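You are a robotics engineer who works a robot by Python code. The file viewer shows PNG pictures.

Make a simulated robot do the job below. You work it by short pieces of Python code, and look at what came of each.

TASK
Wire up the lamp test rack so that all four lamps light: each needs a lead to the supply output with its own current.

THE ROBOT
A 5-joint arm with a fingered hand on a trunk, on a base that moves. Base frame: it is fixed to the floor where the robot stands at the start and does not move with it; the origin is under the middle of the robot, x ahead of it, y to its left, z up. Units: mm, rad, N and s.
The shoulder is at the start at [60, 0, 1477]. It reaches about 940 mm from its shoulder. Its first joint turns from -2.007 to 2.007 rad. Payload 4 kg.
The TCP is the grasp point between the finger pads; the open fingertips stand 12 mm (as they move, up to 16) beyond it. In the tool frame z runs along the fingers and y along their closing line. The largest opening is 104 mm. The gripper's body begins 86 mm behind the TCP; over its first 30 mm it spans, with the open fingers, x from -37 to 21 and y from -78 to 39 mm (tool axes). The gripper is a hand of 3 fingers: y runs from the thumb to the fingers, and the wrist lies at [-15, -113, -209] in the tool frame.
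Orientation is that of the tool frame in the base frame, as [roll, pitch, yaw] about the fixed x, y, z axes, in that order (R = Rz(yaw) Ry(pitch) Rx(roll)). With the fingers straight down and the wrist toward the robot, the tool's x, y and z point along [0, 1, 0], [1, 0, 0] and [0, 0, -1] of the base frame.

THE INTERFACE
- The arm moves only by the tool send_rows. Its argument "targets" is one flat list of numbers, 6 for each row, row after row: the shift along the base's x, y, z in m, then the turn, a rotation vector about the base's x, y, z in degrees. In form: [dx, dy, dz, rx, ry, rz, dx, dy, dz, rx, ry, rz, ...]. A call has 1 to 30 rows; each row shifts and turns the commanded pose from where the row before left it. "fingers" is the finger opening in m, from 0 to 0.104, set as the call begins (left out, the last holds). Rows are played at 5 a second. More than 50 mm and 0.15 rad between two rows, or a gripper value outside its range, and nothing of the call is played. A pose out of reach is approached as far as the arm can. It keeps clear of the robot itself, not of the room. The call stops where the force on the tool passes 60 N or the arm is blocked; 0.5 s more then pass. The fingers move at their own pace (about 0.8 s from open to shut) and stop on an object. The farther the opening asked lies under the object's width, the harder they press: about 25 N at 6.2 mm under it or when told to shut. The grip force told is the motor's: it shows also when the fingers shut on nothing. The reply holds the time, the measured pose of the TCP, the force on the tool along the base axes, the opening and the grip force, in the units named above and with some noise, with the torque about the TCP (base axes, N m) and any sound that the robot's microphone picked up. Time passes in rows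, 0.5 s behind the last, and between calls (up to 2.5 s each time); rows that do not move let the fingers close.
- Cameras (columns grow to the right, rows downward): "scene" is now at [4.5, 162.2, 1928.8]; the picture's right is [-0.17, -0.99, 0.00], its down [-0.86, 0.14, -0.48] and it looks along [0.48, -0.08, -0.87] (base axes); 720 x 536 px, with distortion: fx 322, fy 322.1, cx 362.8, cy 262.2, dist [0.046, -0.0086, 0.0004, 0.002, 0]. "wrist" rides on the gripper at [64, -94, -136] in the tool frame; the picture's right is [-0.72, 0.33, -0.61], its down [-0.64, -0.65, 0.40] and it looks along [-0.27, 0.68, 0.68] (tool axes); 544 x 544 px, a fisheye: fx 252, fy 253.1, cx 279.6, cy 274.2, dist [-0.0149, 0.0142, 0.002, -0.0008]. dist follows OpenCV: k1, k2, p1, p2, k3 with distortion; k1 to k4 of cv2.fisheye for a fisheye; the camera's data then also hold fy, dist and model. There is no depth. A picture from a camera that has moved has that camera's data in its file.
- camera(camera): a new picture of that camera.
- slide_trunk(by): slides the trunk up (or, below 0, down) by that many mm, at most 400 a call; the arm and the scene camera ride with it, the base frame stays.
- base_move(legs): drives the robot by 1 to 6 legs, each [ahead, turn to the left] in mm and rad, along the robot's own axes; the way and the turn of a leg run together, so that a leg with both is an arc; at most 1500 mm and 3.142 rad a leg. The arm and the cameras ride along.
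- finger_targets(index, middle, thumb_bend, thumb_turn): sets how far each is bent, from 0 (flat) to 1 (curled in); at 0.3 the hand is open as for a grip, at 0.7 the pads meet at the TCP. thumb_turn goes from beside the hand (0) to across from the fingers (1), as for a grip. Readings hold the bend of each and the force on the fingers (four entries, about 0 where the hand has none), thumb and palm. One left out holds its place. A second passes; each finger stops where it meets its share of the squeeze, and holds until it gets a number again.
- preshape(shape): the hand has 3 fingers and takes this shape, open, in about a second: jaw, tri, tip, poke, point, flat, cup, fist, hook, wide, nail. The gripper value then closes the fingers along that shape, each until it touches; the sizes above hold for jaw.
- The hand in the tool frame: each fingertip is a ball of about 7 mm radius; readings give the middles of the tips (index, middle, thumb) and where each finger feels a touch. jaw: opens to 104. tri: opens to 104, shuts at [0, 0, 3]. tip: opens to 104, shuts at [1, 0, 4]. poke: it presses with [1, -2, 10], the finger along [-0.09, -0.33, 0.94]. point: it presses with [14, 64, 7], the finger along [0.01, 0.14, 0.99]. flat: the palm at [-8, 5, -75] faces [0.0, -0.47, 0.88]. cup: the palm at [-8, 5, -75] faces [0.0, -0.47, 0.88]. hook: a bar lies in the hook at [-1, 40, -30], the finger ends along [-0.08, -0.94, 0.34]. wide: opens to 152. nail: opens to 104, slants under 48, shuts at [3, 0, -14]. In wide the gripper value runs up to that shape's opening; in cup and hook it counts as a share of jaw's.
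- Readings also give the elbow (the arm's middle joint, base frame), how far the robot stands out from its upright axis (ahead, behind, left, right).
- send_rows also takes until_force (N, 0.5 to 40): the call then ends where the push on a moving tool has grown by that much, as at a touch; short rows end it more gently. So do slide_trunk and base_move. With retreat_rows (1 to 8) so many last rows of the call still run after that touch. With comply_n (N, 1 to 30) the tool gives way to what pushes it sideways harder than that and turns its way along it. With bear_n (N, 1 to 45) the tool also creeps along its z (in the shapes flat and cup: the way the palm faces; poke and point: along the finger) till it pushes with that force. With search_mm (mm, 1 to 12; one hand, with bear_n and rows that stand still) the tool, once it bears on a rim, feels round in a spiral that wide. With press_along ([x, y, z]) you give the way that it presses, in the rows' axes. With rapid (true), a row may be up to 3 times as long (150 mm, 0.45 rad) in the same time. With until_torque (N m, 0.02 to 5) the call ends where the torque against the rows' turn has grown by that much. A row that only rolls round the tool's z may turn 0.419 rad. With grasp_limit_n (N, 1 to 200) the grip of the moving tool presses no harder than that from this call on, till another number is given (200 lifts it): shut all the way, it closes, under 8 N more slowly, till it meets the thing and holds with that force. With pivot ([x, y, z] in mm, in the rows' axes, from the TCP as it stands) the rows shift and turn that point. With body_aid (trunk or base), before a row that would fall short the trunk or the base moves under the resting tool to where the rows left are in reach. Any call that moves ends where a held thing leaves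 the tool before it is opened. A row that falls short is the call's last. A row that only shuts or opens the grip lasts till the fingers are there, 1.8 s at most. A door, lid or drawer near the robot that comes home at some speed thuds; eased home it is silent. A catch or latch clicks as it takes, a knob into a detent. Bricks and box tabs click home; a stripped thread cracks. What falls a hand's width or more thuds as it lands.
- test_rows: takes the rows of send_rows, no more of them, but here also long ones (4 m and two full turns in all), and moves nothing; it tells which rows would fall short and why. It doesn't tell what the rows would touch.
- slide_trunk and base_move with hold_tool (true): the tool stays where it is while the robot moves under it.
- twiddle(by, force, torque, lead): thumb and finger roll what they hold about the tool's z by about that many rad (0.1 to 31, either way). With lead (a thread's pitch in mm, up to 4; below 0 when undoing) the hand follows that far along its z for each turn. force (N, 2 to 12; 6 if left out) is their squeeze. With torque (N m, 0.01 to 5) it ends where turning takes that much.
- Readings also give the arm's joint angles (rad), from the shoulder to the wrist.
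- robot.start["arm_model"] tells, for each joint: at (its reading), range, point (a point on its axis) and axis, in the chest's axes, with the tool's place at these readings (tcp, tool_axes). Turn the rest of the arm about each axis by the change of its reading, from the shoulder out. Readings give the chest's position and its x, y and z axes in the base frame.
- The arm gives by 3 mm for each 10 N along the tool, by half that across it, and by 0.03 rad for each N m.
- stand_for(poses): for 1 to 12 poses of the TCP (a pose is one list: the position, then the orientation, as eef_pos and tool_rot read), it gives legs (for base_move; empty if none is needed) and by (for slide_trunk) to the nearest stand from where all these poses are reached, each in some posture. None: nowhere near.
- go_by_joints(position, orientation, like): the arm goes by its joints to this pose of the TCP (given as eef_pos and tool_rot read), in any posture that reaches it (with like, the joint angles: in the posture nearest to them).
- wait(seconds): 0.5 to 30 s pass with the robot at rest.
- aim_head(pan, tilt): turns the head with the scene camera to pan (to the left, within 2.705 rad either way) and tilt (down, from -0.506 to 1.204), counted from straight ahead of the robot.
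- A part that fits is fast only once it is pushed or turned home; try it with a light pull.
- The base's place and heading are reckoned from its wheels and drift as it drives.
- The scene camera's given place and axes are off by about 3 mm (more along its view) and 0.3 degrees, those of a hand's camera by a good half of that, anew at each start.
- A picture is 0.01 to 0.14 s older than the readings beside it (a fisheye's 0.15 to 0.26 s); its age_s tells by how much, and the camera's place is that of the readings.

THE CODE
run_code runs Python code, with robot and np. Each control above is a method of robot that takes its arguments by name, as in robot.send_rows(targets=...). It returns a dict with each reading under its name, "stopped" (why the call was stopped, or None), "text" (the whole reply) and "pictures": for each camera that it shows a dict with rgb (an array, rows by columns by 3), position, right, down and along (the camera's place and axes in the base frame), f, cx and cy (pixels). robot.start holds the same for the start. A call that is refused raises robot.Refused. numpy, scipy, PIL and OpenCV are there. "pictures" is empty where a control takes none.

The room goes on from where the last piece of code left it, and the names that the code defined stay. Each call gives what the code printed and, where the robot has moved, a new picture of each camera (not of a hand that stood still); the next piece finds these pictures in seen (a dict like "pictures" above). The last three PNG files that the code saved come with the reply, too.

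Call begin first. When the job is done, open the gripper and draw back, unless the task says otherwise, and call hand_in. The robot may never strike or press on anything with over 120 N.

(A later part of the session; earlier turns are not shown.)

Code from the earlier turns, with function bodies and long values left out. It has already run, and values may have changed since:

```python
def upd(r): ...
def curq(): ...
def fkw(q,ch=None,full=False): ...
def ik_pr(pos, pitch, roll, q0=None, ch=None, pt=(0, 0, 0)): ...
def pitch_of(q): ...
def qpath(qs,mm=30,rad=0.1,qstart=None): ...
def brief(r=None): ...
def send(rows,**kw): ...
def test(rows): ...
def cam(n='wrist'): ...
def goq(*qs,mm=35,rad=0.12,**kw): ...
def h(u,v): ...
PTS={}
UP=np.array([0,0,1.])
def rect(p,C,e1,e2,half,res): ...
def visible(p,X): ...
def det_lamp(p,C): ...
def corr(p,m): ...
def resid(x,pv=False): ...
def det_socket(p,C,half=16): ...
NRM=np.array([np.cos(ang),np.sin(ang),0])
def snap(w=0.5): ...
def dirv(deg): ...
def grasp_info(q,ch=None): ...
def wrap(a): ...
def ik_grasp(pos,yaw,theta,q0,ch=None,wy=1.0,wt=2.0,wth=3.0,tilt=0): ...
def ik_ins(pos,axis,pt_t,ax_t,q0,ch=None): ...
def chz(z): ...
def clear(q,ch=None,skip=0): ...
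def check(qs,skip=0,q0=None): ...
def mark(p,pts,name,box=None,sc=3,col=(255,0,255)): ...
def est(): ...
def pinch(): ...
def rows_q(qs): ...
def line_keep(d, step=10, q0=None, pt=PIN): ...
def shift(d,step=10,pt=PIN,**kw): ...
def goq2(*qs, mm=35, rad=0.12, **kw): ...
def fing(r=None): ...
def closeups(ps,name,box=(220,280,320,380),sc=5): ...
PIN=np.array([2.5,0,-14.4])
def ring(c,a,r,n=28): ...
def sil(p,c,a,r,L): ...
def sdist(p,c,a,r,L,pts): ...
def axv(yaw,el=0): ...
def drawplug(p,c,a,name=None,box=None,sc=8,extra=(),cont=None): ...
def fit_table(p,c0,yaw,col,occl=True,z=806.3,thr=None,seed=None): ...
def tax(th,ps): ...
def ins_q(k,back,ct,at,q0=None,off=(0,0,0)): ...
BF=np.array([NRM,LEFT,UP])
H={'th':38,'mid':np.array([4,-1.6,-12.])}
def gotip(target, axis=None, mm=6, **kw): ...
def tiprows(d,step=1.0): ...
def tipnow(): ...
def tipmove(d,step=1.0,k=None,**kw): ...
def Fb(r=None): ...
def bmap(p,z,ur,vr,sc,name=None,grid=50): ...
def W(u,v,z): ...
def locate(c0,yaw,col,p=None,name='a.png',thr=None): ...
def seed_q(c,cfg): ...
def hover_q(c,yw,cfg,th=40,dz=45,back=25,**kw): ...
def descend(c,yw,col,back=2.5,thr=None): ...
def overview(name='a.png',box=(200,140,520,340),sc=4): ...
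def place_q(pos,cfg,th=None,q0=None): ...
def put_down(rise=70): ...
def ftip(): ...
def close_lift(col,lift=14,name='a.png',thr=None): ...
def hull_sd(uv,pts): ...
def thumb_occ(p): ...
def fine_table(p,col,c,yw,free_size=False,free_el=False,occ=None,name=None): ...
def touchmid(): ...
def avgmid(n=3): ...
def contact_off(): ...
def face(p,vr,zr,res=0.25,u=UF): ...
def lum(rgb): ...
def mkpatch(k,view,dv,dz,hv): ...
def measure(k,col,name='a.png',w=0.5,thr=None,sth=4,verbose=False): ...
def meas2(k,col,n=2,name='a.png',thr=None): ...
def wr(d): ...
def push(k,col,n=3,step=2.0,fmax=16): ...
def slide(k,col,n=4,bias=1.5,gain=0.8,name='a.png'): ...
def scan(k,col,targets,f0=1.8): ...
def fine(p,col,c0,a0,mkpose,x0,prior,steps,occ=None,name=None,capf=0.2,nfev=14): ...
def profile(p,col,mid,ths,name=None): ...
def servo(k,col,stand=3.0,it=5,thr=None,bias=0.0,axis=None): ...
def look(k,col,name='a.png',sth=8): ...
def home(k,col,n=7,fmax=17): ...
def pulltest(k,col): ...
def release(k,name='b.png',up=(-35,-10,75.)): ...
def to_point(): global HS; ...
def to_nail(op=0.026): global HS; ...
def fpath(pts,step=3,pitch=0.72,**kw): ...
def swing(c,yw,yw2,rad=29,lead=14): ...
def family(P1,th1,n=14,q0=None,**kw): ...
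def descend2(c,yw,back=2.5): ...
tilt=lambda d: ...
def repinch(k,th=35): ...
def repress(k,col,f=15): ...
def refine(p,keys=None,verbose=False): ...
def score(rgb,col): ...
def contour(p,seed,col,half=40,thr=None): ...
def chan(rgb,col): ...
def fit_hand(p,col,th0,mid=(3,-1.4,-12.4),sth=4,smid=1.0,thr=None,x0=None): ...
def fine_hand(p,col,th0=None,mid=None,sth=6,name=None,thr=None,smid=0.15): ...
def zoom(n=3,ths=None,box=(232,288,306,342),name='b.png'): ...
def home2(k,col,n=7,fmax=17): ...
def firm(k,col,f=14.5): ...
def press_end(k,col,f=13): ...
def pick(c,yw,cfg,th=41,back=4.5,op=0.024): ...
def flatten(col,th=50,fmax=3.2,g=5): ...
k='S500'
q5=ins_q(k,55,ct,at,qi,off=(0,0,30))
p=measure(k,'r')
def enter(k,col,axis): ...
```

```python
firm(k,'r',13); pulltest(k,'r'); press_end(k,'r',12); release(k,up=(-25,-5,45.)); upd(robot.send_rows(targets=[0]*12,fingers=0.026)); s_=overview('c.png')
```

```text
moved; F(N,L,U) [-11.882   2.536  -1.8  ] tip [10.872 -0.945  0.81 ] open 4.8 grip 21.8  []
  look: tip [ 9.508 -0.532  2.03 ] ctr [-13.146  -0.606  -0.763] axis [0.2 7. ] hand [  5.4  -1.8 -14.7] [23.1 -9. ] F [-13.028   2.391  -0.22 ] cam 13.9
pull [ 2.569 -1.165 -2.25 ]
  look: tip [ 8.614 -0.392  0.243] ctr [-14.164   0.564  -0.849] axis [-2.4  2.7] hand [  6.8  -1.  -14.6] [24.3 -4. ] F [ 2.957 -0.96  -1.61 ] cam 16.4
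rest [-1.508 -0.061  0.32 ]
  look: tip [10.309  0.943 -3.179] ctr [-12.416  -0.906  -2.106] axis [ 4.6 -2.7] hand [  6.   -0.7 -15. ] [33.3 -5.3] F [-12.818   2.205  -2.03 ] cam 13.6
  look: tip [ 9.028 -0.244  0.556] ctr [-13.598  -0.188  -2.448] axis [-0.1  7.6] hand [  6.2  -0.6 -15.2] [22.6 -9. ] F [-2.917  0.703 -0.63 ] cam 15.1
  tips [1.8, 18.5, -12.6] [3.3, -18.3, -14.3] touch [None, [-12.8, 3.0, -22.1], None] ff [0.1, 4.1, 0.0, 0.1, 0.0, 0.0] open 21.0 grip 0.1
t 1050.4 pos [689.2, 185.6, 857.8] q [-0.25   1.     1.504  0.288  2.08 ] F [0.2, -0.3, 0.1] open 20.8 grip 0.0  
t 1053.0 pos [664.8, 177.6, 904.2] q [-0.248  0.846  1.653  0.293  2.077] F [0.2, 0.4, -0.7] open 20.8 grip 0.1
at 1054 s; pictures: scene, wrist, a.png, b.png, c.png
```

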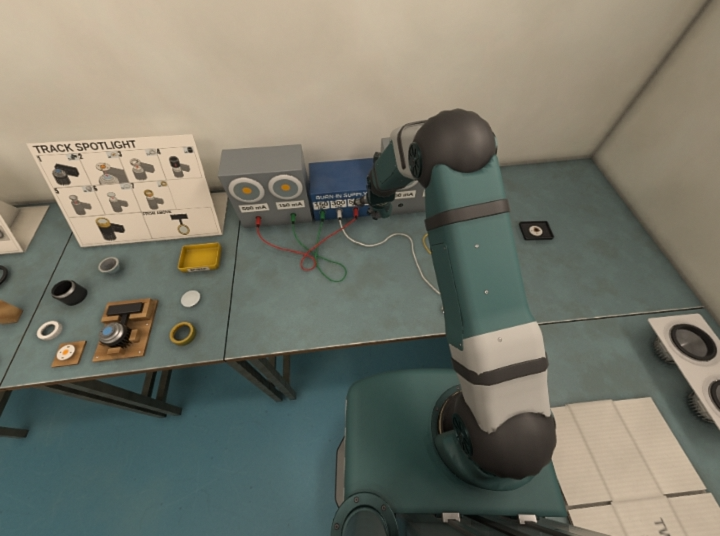

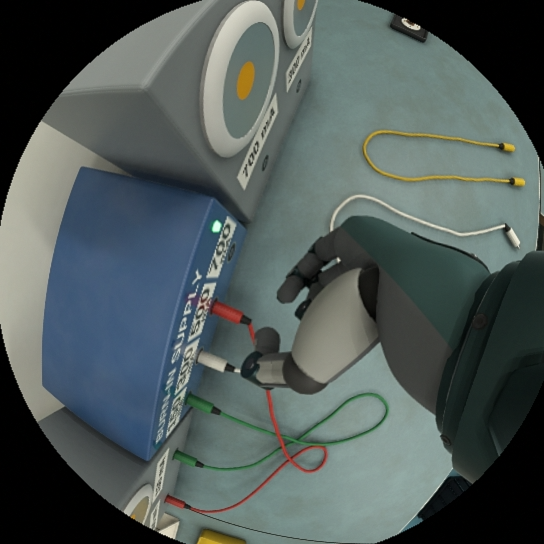

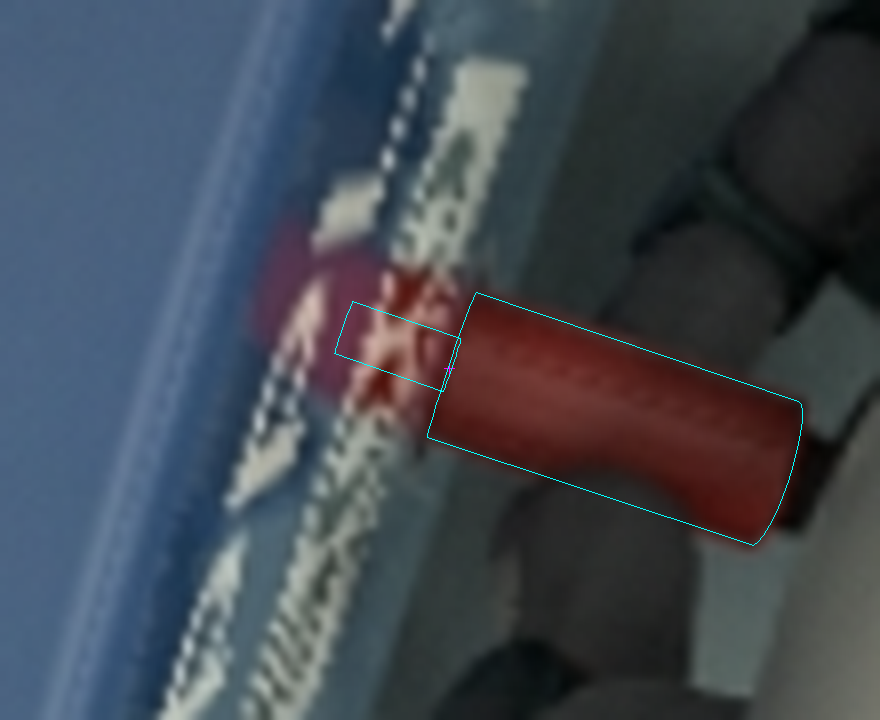

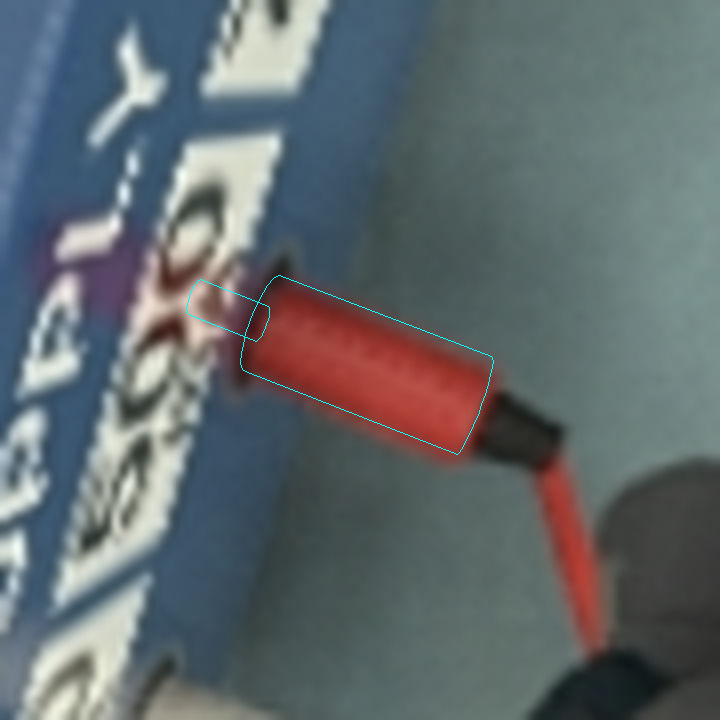

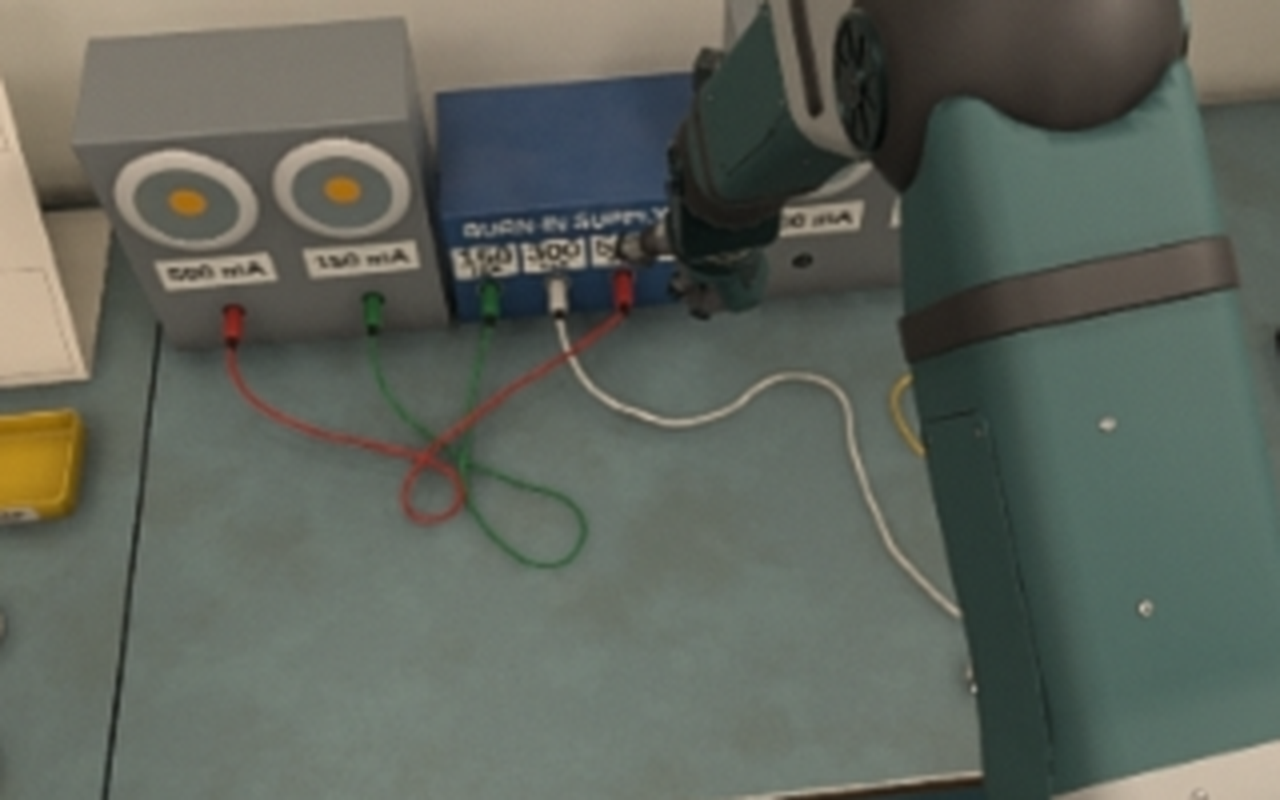

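```python
q0_,e=ik_pr(np.array([500,-40,960.]),0.15,1.0,np.array([0,0.6,2.2,0.1,1.0]),pt=PIN); print(q0_); check([q0_]); goq2(q0_,mm=30,rad=0.12); brief()
p=snap(); bmap(p,805,(320,740),(-320,140),2.2,'a.png')
for nm,c0,yw0,col in (('y out',(437,-205),-149,'y'),('y in',(405,-153),-149,'y')):
    try: locate(np.r_[c0,806.3],yw0,col,p,'b.png' if nm=='y out' else 'c.png')
    except Exception as ex: print(nm,ex)
```

```text
[0.162 0.478 2.114 0.4   1.   ]
clear bench 89 (2) rack 47 (5)
t 1056.8 pos [495.9, -32.1, 947.9] q [0.162 0.48  2.108 0.408 0.997] F [1.1, 0.2, -0.2] open 25.4 grip 0.1  
plug [ 502.008 -144.656  806.3  ] bench [ 481.162 -203.519  806.3  ] yaw -134.5
y in attempt to get argmin of an empty sequence
at 1057 s; pictures: scene, wrist, a.png, b.png
```

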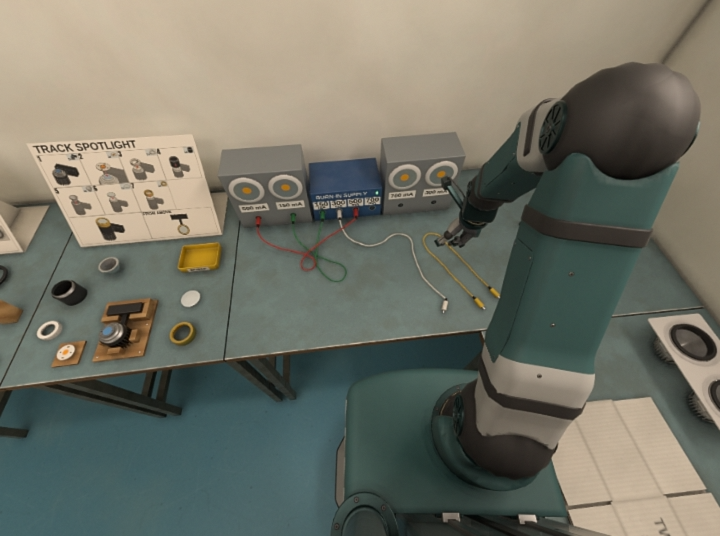

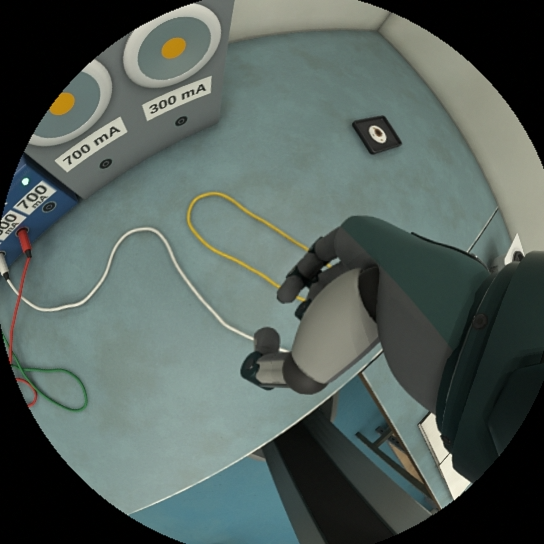

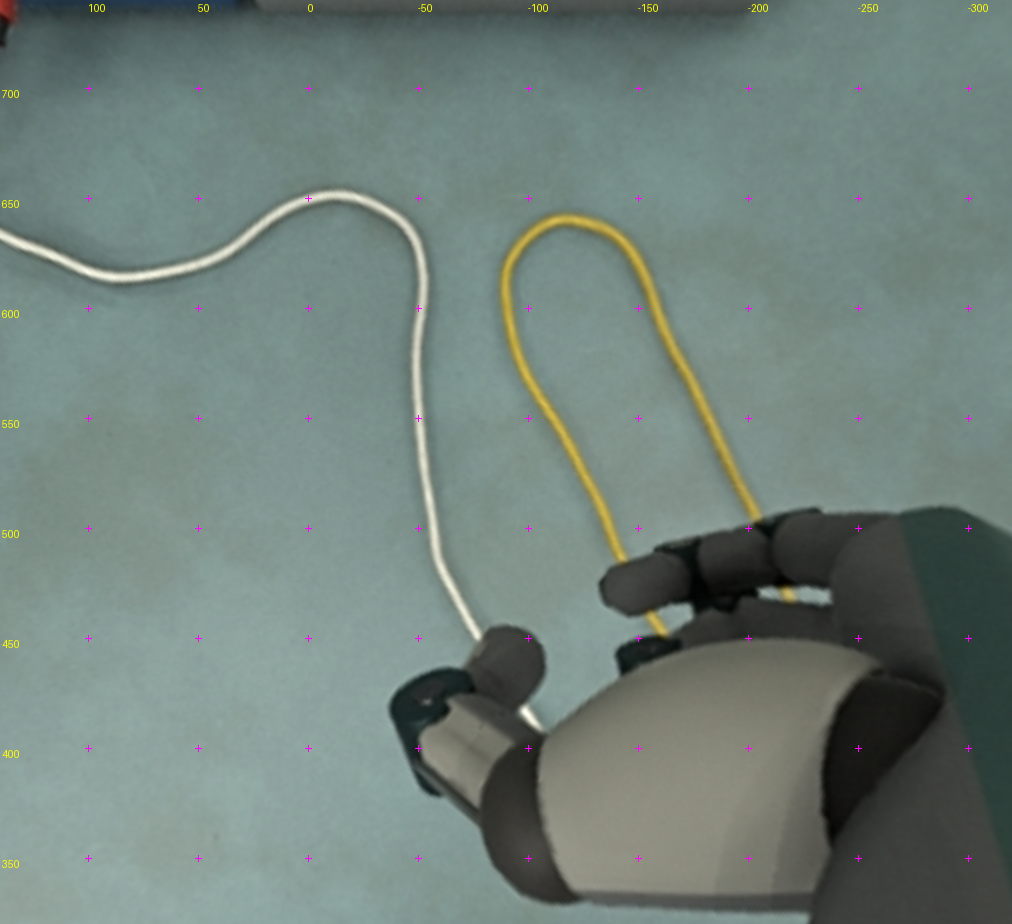

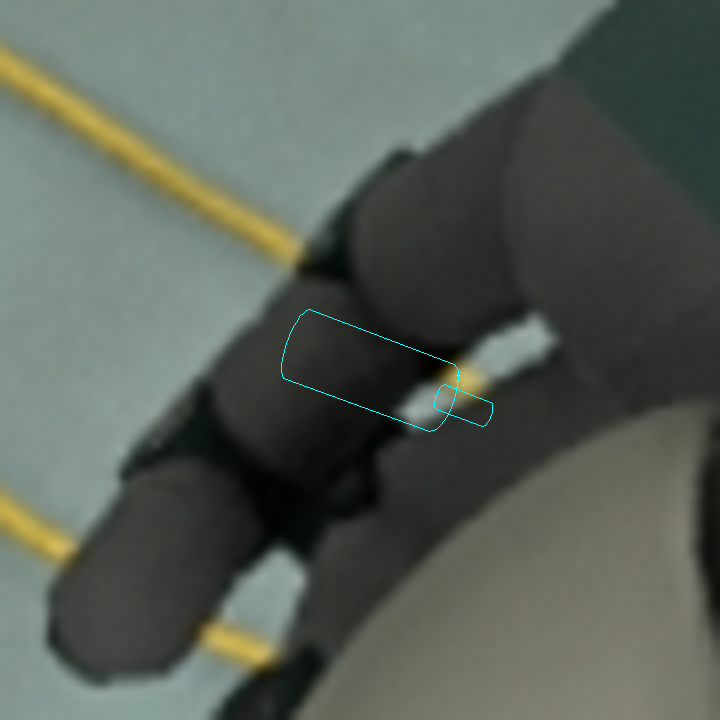

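```python
c=np.array([437,-205,806.3]); yw=-149
q=hover_q(c,yw,-1,th=40,dz=45,back=22,wth=8)
qa=np.array([q[0],0.75,1.75,0.9,-0.6]); qb=q.copy(); qb,e=ik_grasp(c+UP*130,yw,40,q,wt=6,wth=8); print(qb,fkw(qa)[0]); check([qa,qb,q])
goq2(qa,qb,q,mm=30,rad=0.13); brief()
p=snap(); c,yw=locate(c,yw,'y',p,'a.png')
```

```text
grasp q [ 0.382  1.358  1.003  1.693 -2.194] {'yaw': -152.3, 'theta': 40.0, 'ytilt': 0.0}
[ 0.423  1.124  1.211  1.719 -2.195] [ 432.502 -157.879  923.02 ]
clear bench 40 (5) rack 112 (15)
t 1063.6 pos [449.1, -197.6, 836.7] q [ 0.382  1.361  1.     1.691 -2.194] F [-0.4, 0.3, -0.1] open 25.4 grip 0.1  
plug [ 436.436 -200.832  806.3  ] bench [ 409.356 -251.47   806.3  ] yaw -148.9
at 1064 s; pictures: scene, wrist, a.png
```

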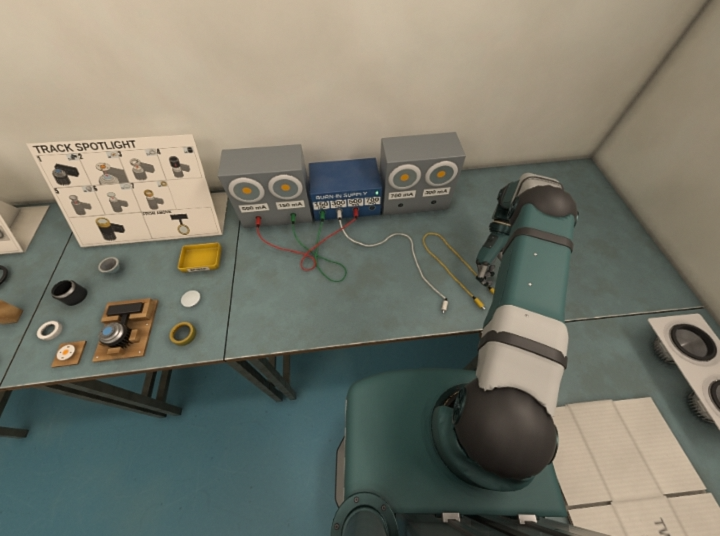

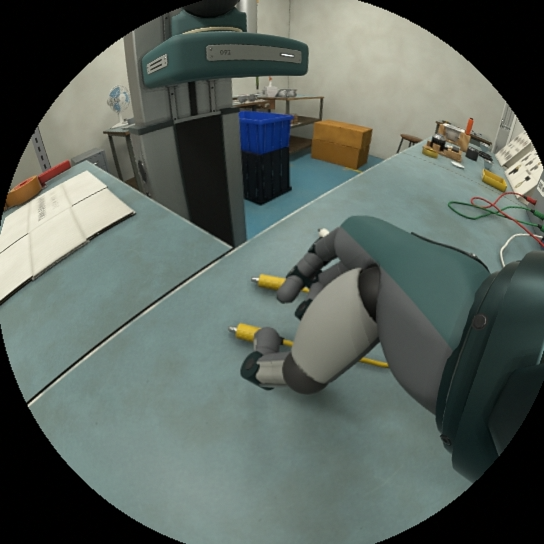

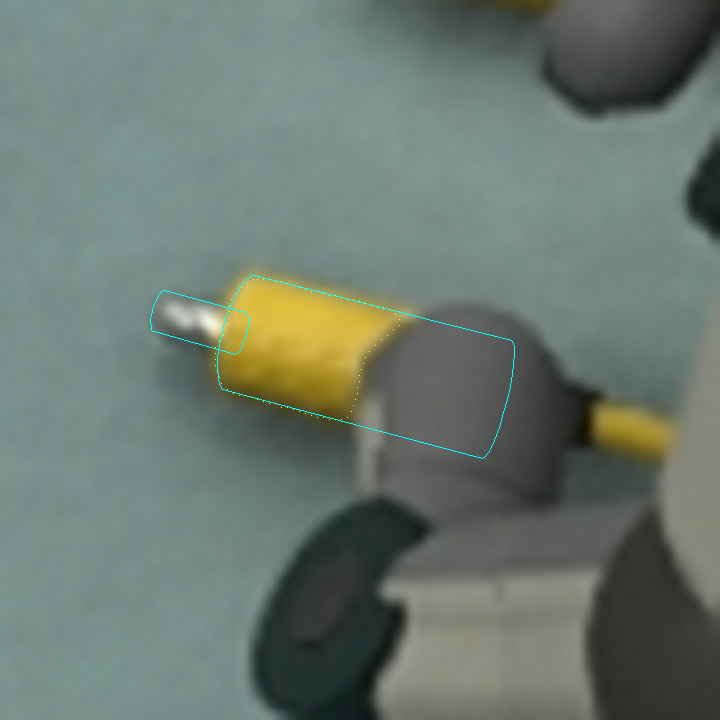

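```python
p=pick(c,yw,-1,th=41); o=profile(p,'y',H['mid'],range(19,45,3))
```

```text
[ 0.406  1.395  1.014  1.657 -2.178] {'yaw': -154.2, 'theta': 41.0, 'ytilt': 0.1}
clear bench 17 (5) rack 113 (15)
corr [ 0.4   -0.816  0.   ] {'yaw': np.float64(-154.18552990931704), 'theta': np.float64(41.037498867600064), 'ytilt': np.float64(0.17358479439493113)}
t 1069.0 pos [434.7, -201.1, 796.4] q [ 0.405  1.45   0.962  1.656 -2.18 ] F [0.0, 0.3, 0.7] open 23.9 grip 0.1 STOP: stopped in row 8: the force on the tool changed by as much as was asked; the commanded pose now lies on the row's line, as far along as the tool got
  tips [1.9, 19.0, -12.6] [2.4, -19.1, -14.5] touch [None, [-12.0, 2.7, -23.8], [-1.6, -23.9, -6.5]] ff [0.0, 1.3, 0.0, 0.0, 0.3, 0.0] open 23.9 grip 0.1
pinch [ 440.756 -197.909  809.019]
  tips [1.9, 19.0, -12.6] [2.4, -19.1, -14.5] touch [[-2.4, 23.8, -7.8], [-12.8, 3.6, -23.1], [-2.1, -21.9, -7.2]] ff [1.0, 1.5, 0.0, 0.0, 0.8, 0.0] open 24.3 grip 0.1
t 1071.5 pos [433.7, -200.7, 794.6] q [ 0.405  1.452  0.96   1.656 -2.18 ] F [0.45, 0.2, 2.24] open 10.9 grip 3.0  
  tips [3.2, 12.2, -14.5] [3.3, -12.8, -16.0] touch [[2.8, 7.8, -13.3], None, [3.4, -6.6, -15.3]] ff [3.5, 0.0, 0.0, 0.0, 3.0, 0.0] open 10.9 grip 3.0
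[ 440.543 -197.848  808.196]
  tips [2.8, 10.9, -12.5] [3.6, -13.3, -14.9] touch [[3.0, 5.7, -14.3], None, [2.6, -7.3, -14.0]] ff [1.9, 0.1, 0.0, 0.0, 1.9, 0.0] open 9.3 grip 2.4
[  2.95   -0.583 -14.317]
 th 19 psi -15.4 scale 0.994 cost 90.2
 th 22 psi -13.4 scale 1.000 cost 61.1
 th 25 psi -11.3 scale 1.002 cost 44.9
 th 28 psi -9.1 scale 1.002 cost 31.3
 th 31 psi -7.0 scale 1.006 cost 31.4
 th 34 psi -4.7 scale 1.012 cost 41.8
 th 37 psi -2.5 scale 1.021 cost 61.5
 th 40 psi -0.3 scale 1.031 cost 95.6
 th 43 psi 1.2 scale 1.044 cost 146.3
at 1075 s; pictures: scene, wrist, a.png
```

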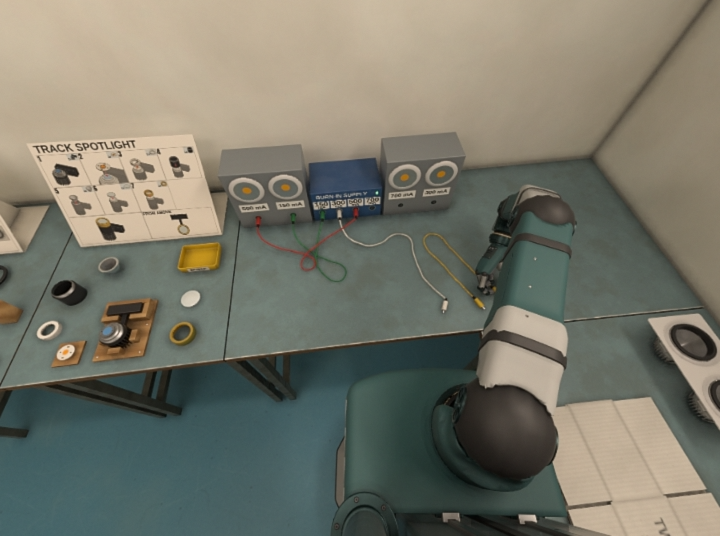

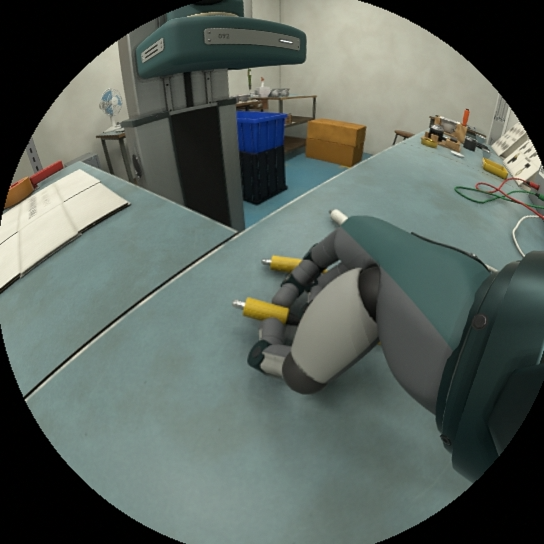

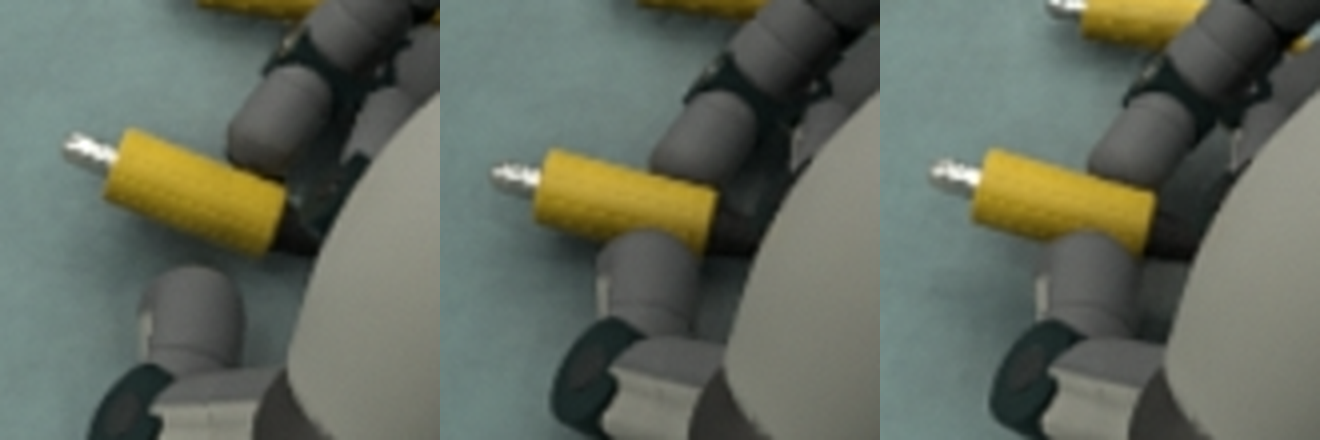

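```python
r=shift([0,0,-11],1.5,until_force=2.2); print(pinch())
r=upd(robot.send_rows(targets=[0,0,0.001,0,0,0]+[0]*12,fingers=0.024)); gi=grasp_info(curq()); P0=pinch()
r=shift([0,0,14],3); r=shift(-axv(np.radians(gi['yaw']))*14-dirv(gi['yaw']-90)*8+UP*2,5); p=snap()
c,yw=locate(P0+axv(np.radians(gi['yaw']))*6,gi['yaw'],'y',p,'b.png'); print(P0)
p=pick(c,yw,-1,th=42,back=1.5); o=profile(p,'y',H['mid'],range(19,45,3))
```

```text
[ 440.318 -198.226  807.771]
plug [ 432.643 -201.797  806.3  ] bench [ 405.475 -251.977  806.3  ] yaw -145.0
[ 439.946 -198.024  808.991]
[ 0.417  1.394  1.026  1.658 -2.163] {'yaw': -155.4, 'theta': 41.9, 'ytilt': 0.1}
clear bench 13 (5) rack 117 (15)
corr [-0.669  0.056  0.   ] {'yaw': np.float64(-155.42237891317), 'theta': np.float64(41.740585668604375), 'ytilt': np.float64(-0.13825993264220882)}
t 1085.7 pos [426.7, -205.0, 797.3] q [ 0.419  1.436  0.988  1.646 -2.164] F [0.3, 0.1, 2.7] open 24.4 grip 0.1 STOP: stopped in row 6: the force on the tool changed by as much as was asked; the commanded pose now lies on the row's line, as far along as the tool got
  tips [2.0, 19.7, -14.1] [3.0, -20.2, -15.2] touch [None, [-11.5, 4.1, -23.7], None] ff [0.0, 1.7, 0.1, 0.0, 0.1, 0.1] open 24.4 grip 0.1
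pinch [ 433.841 -201.817  810.606]
  tips [2.0, 19.7, -14.1] [3.0, -20.2, -15.2] touch [None, [-12.0, 4.8, -23.4], None] ff [0.1, 2.8, 0.0, 0.0, 0.0, 0.0] open 24.4 grip 0.1
t 1090.4 pos [427.1, -204.7, 796.2] q [ 0.419  1.445  0.977  1.648 -2.164] F [-0.59, 0.31, 2.78] open 8.7 grip 5.5  
  tips [2.6, 9.8, -14.9] [3.1, -14.1, -15.4] touch [[1.2, 7.6, -12.0], None, [3.3, -8.6, -12.9]] ff [7.1, 0.0, 0.1, 0.0, 5.4, 0.0] open 8.7 grip 5.5
[ 434.229 -201.828  808.825]
  tips [2.6, 9.8, -14.9] [3.1, -14.1, -15.4] touch [[1.4, 4.9, -13.9], None, [2.8, -8.0, -13.7]] ff [4.2, 0.0, 0.0, 0.0, 4.2, 0.1] open 8.3 grip 4.8
[  2.65   -1.433 -13.267]
 th 19 psi -18.0 scale 0.997 cost 187.3
 th 22 psi -17.7 scale 0.998 cost 126.2
 th 25 psi -15.8 scale 0.999 cost 92.7
 th 28 psi -13.6 scale 1.003 cost 75.8
 th 31 psi -11.5 scale 1.001 cost 54.2
 th 34 psi -9.2 scale 1.004 cost 42.9
 th 37 psi -7.0 scale 1.010 cost 44.0
 th 40 psi -4.7 scale 1.016 cost 60.0
 th 43 psi -2.5 scale 1.028 cost 95.4
at 1094 s; pictures: scene, wrist, b.png, a.png
```

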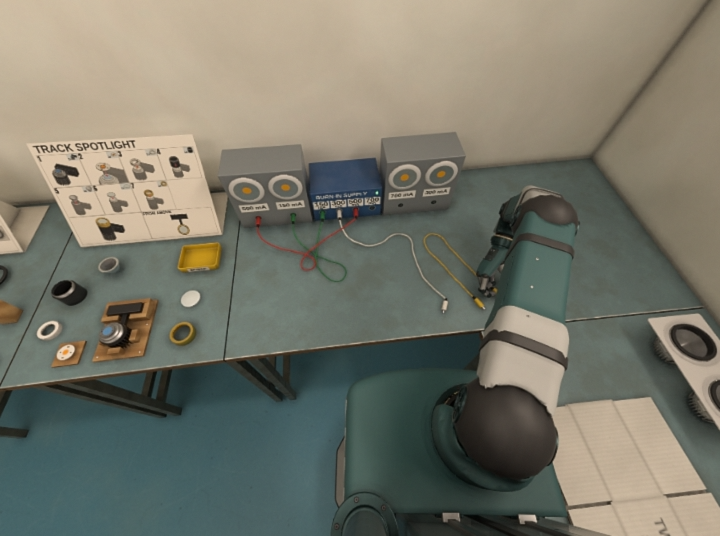

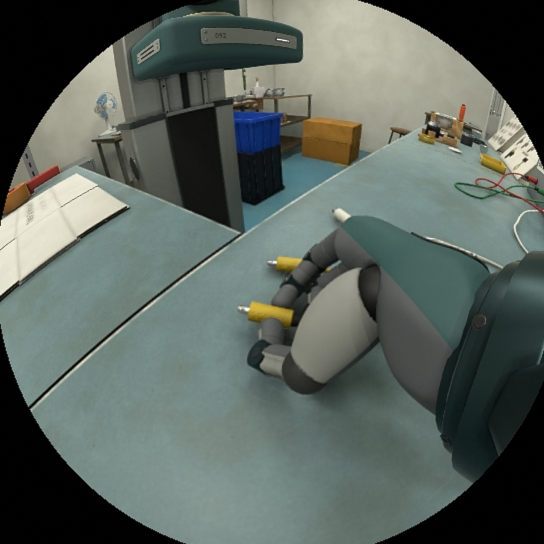

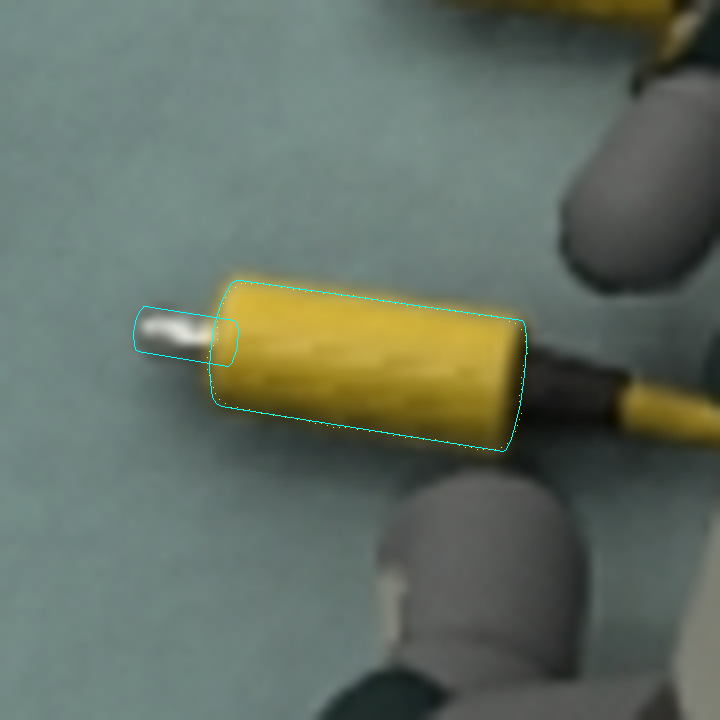

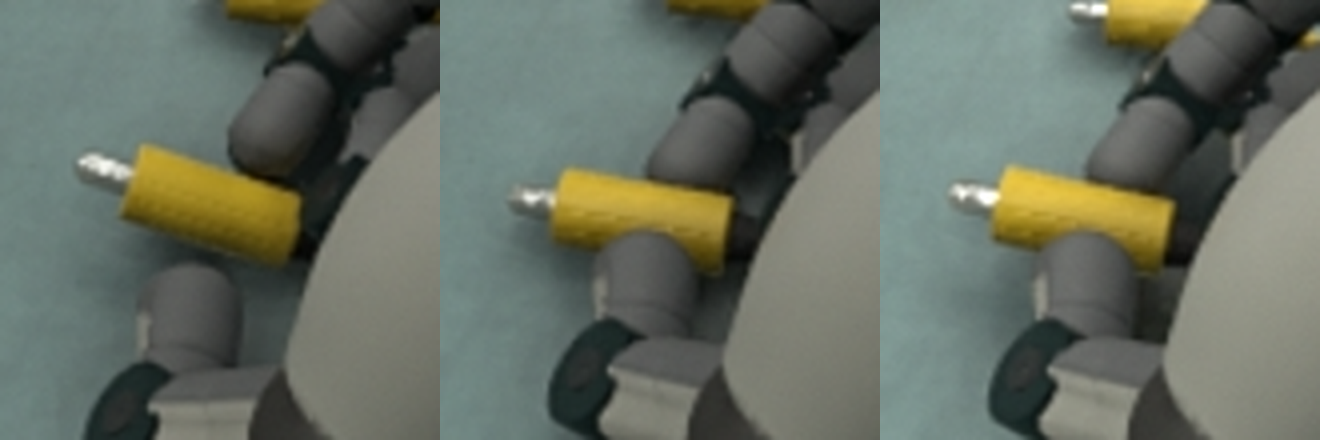

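```python
r=upd(robot.send_rows(targets=[0]*6*4,fingers=0,grasp_limit_n=12))
r=shift([15,5,70],14); fing()
qs=[]; q=curq()
for pos,pit,rol in (((490,-170,945),-0.55,-1.9),((510,-130,965),-0.25,-1.1),((520,-100,965),0.0,-0.2)):
    q,e=ik_pr(np.array(pos,float),pit,rol,q,pt=PIN); qs.append(q); print(q,e)
check(qs); goq2(*qs,mm=22,rad=0.1); brief(); fing(); s_=overview('c.png',box=(280,140,560,340),sc=4)
```

```text
tips [5.0, 9.5, -13.0] [2.9, -13.1, -14.1] touch [[3.7, 5.1, -13.3], None, [3.6, -7.4, -11.8]] ff [10.4, 0.0, 0.0, 0.0, 10.1, 0.1] open 5.8 grip 11.8
[ 0.309  0.957  1.359  1.376 -1.9  ] 2.385416416800262e-13
[ 0.247  0.79   1.541  1.061 -1.1  ] 1.1718571004216928e-13
[ 0.239  0.649  1.76   0.733 -0.2  ] 4.4656007184642266e-12
clear bench 76 (5) rack 107 (15)
t 1101.7 pos [511.6, -103.9, 953.9] q [ 0.244  0.648  1.759  0.731 -0.201] F [0.7, -0.3, 0.2] open 5.9 grip 12.1  
  tips [2.9, 9.8, -14.4] [4.3, -12.8, -14.9] touch [[2.7, 4.8, -10.8], None, [3.4, -8.0, -13.3]] ff [11.2, 0.0, 0.0, 0.0, 10.8, 0.0] open 5.9 grip 12.1
at 1102 s; pictures: scene, wrist, c.png
```

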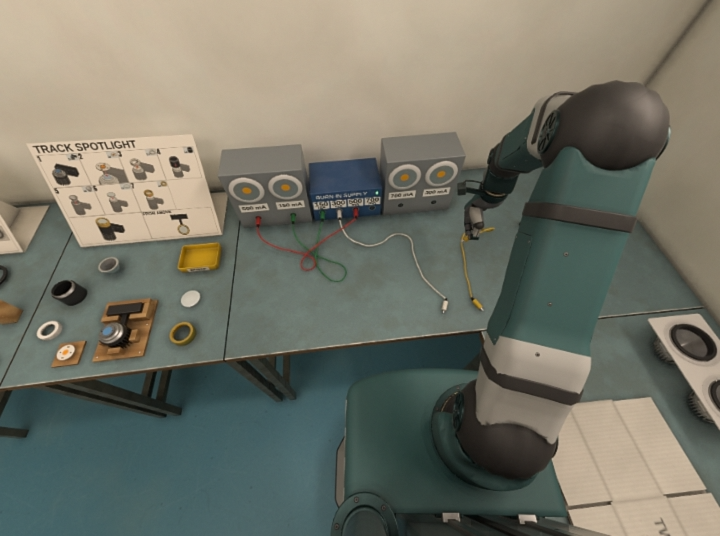

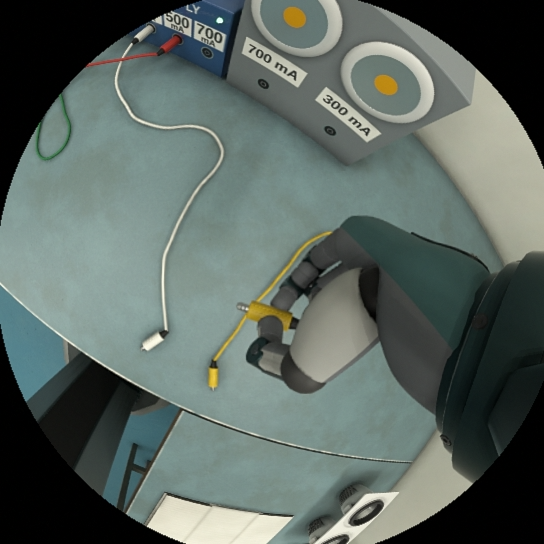

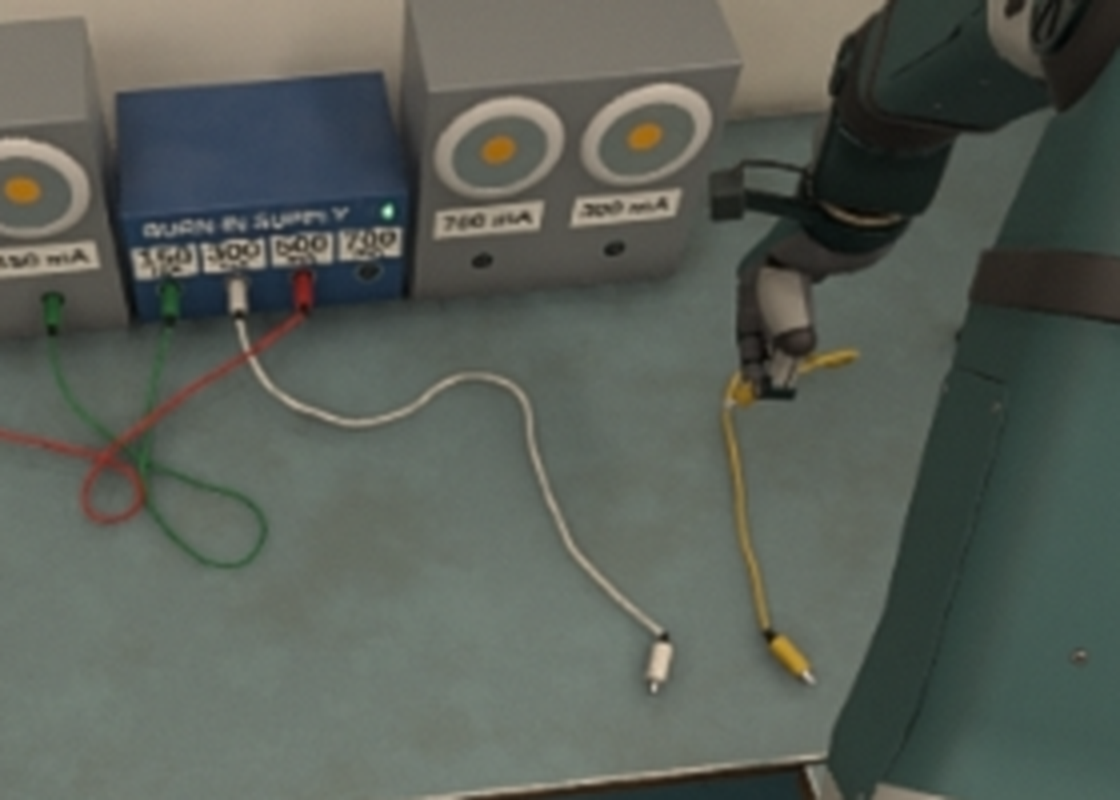

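```python
k='S700'; H['k']=k; H['th']=33; p=snap(0); ct,at,an,e=fine_hand(p,'y',sth=4); H.update(ct=ct,at=at); print(ct,an)
qi=ins_q(k,-9,ct,at,np.array([-0.2,1.1,1.5,0.1,2.0])); print(qi,clear(qi,skip=2))
q5=ins_q(k,55,ct,at,qi,off=(0,0,30)); qn=ins_q(k,140,ct,at,qi,off=(0,0,85))
qm,e=ik_pr(np.array([530,10,955.]),0.2,0.9,curq(),pt=PIN); check([qm,qn,q5])
goq2(qm,qn,mm=22,rad=0.11,grasp_limit_n=9,fingers=0); fing(); s_=overview('b.png',box=(280,140,560,340),sc=4)
goq2(q5,mm=20,rad=0.08); print(avgmid(3)); p=measure(k,'y'); o=profile(p,'y',H['mid'],range(19,44,3))
```

```text
[  5.892  -3.042 -10.646] [27.752 -5.445]
[-0.192  1.084  1.398  0.34   2.03 ] ((np.float64(20.00522767315465), '3'), (np.float64(-14.309983208058465), '16'))
clear bench 50 (3) rack 48 (16)
  tips [2.9, 9.8, -14.4] [4.3, -12.8, -14.9] touch [[1.8, 3.3, -12.8], None, [3.3, -8.1, -13.4]] ff [8.1, 0.0, 0.1, 0.0, 7.8, 0.0] open 6.1 grip 8.5
[  2.35   -1.95  -12.033]
hand [  4.474  -2.97  -10.051] [32.516 -4.683] 58.85 | tip-sock [-55.9     3.128  26.106] | sockdet [-0.074 -0.275 -0.067] 0.92 | axis L,U [ 2.958 -4.139] | cam-face 77.3
 th 19 psi -13.8 scale 0.998 cost 174.4
 th 22 psi -12.1 scale 1.001 cost 128.1
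 th 25 psi -10.0 scale 1.007 cost 115.5
 th 28 psi -7.8 scale 1.003 cost 78.3
 th 31 psi -5.7 scale 1.005 cost 57.5
 th 34 psi -3.6 scale 1.010 cost 50.5
 th 37 psi -1.6 scale 1.014 cost 56.4
 th 40 psi 0.5 scale 1.022 cost 70.4
 th 43 psi 2.4 scale 1.038 cost 91.0
at 1110 s; pictures: scene, wrist, b.png, a.png
```

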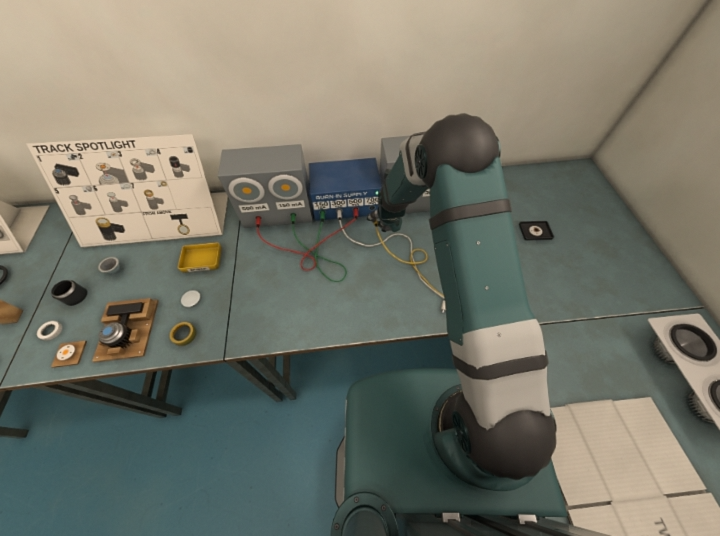

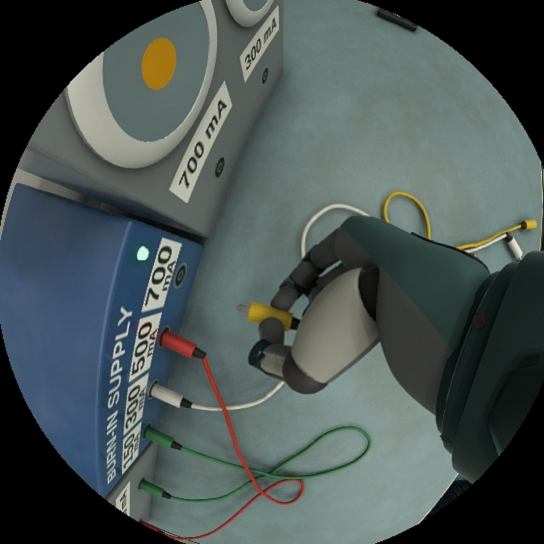

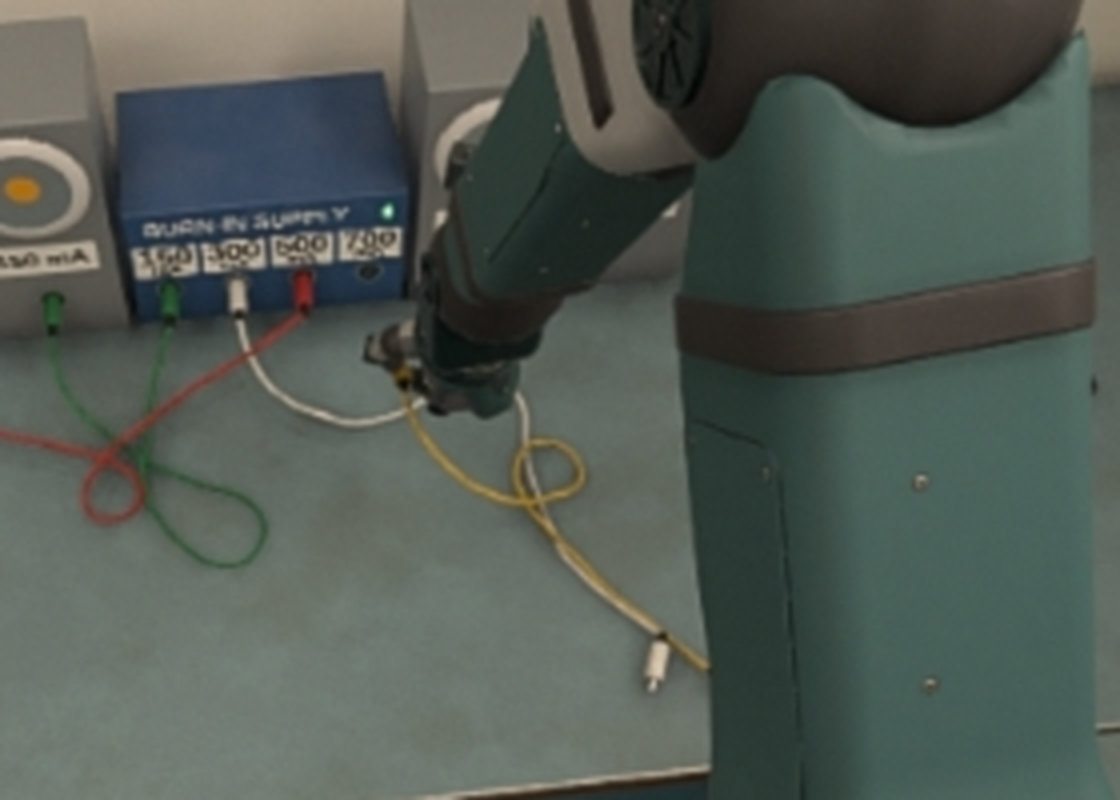

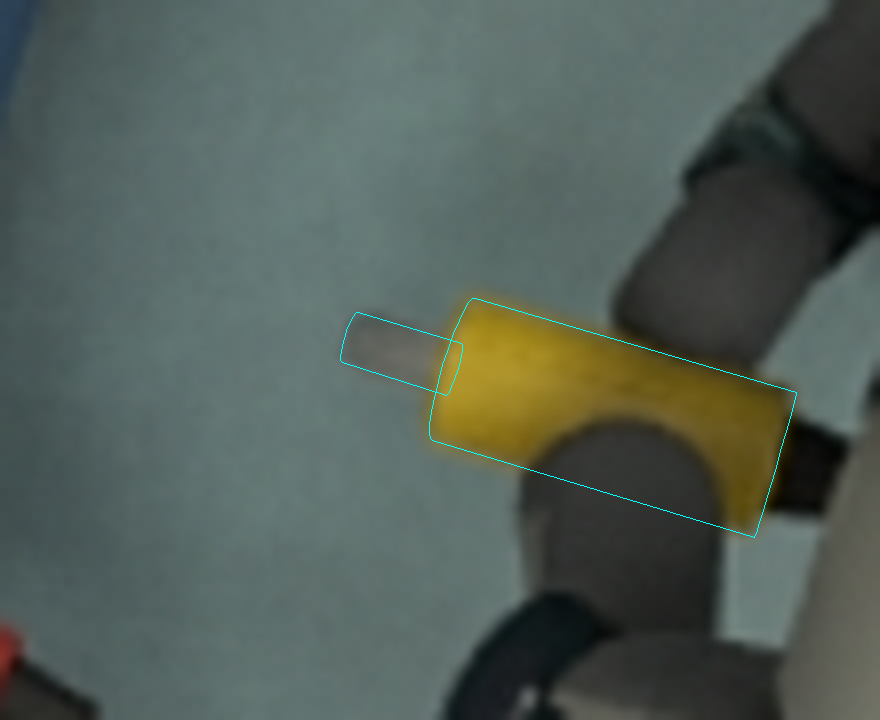

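```python
H['th']=34; ps=[]; p=measure(k,'y'); gotip(H['sock']-NRM*9,axis=tilt(1.5)); print(avgmid(3))
ok=servo(k,'y',stand=3.0,axis=tilt(1.5)); fing(); print(avgmid(2))
```

```text
hand [  4.356  -2.955 -10.062] [33.456 -3.996] 56.31 | tip-sock [-56.043   3.215  25.622] | sockdet [-0.074 -0.275 -0.067] 0.93 | axis L,U [ 3.108 -5.291] | cam-face 77.3
clear [(17, '2'), (21, '16')]
[  2.617  -1.317 -11.883]
hand [ 4.381 -2.932 -9.531] [33.908 -4.018] 54.33 | tip-sock [-10.357  -0.141  -0.015] | sockdet [-0.145 -0.09  -0.067] 0.87 | axis L,U [-0.417  1.312] | cam-face 53.6
hand [ 4.387 -2.904 -9.54 ] [33.967 -4.016] 56.02 | tip-sock [-10.363  -0.156  -0.05 ] | sockdet [-0.145 -0.09  -0.067] 0.87 | axis L,U [-0.376  1.269] | cam-face 53.6
   w -0.15 ray 0.00 ang 0.1 scale 1.015
clear [(16, '2'), (17, '16')]
hand [ 4.383 -2.971 -9.532] [33.429 -4.06 ] 73.09 | tip-sock [-3.603 -0.596 -0.448] | sockdet [-0.195 -0.139 -0.086] 0.88 | axis L,U [-0.743  1.701] | cam-face 47.0
hand [ 4.453 -2.984 -9.524] [32.972 -4.418] 69.8 | tip-sock [-3.549 -0.632 -0.153] | sockdet [-0.195 -0.139 -0.086] 0.89 | axis L,U [-0.819  2.268] | cam-face 46.9
   w -0.66 ray 0.17 ang 0.6 scale 1.015
clear [(17, '2'), (16, '5')]
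hand [ 4.589 -3.065 -9.513] [31.701 -5.301] 73.92 | tip-sock [-2.373 -0.711  1.411] | sockdet [-0.19  -0.138 -0.083] 0.85 | axis L,U [-1.108  3.791] | cam-face 45.9
hand [ 4.624 -3.077 -9.513] [31.273 -5.508] 77.64 | tip-sock [-2.378 -0.786  1.56 ] | sockdet [-0.19  -0.138 -0.083] 0.86 | axis L,U [-1.269  4.236] | cam-face 45.9
   w -0.44 ray -1.61 ang 2.7 scale 1.015
clear [(18, '2'), (9, '16')]
hand [ 5.159 -2.687 -9.454] [30.393 -2.374] 86.33 | tip-sock [-1.798 -1.523  0.041] | sockdet [-0.213 -0.177 -0.084] 0.85 | axis L,U [-3.051  0.036] | cam-face 37.9
hand [ 5.133 -2.672 -9.453] [30.697 -2.299] 95.24 | tip-sock [-1.912 -1.452 -0.135] | sockdet [-0.214 -0.177 -0.084] 0.85 | axis L,U [-2.892 -0.242] | cam-face 38.0
   w -1.47 ray -0.22 ang 2.9 scale 1.014
clear [(19, '2'), (11, '16')]
hand [ 5.03  -2.585 -9.466] [31.771 -1.407] 96.83 | tip-sock [-3.405 -1.289 -0.796] | sockdet [-0.174 -0.126 -0.068] 0.89 | axis L,U [-0.455 -0.454] | cam-face 41.4
hand [ 4.882 -2.515 -9.563] [32.445 -1.587] 92.97 | tip-sock [-3.565 -1.048 -0.961] | sockdet [-0.174 -0.126 -0.068] 0.9 | axis L,U [ 0.13  -0.814] | cam-face 41.4
   w -1.30 ray 0.66 ang 2.1 scale 1.018
clear [(19, '2'), (11, '16')]
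  tips [3.0, 9.4, -14.0] [4.6, -13.6, -14.2] touch [[2.9, 3.7, -12.4], None, [3.0, -8.3, -12.7]] ff [8.2, 0.0, 0.0, 0.0, 7.8, 0.0] open 5.9 grip 8.7
[  3.175  -2.05  -12.175]
at 1123 s; pictures: scene, wrist, a.png
```

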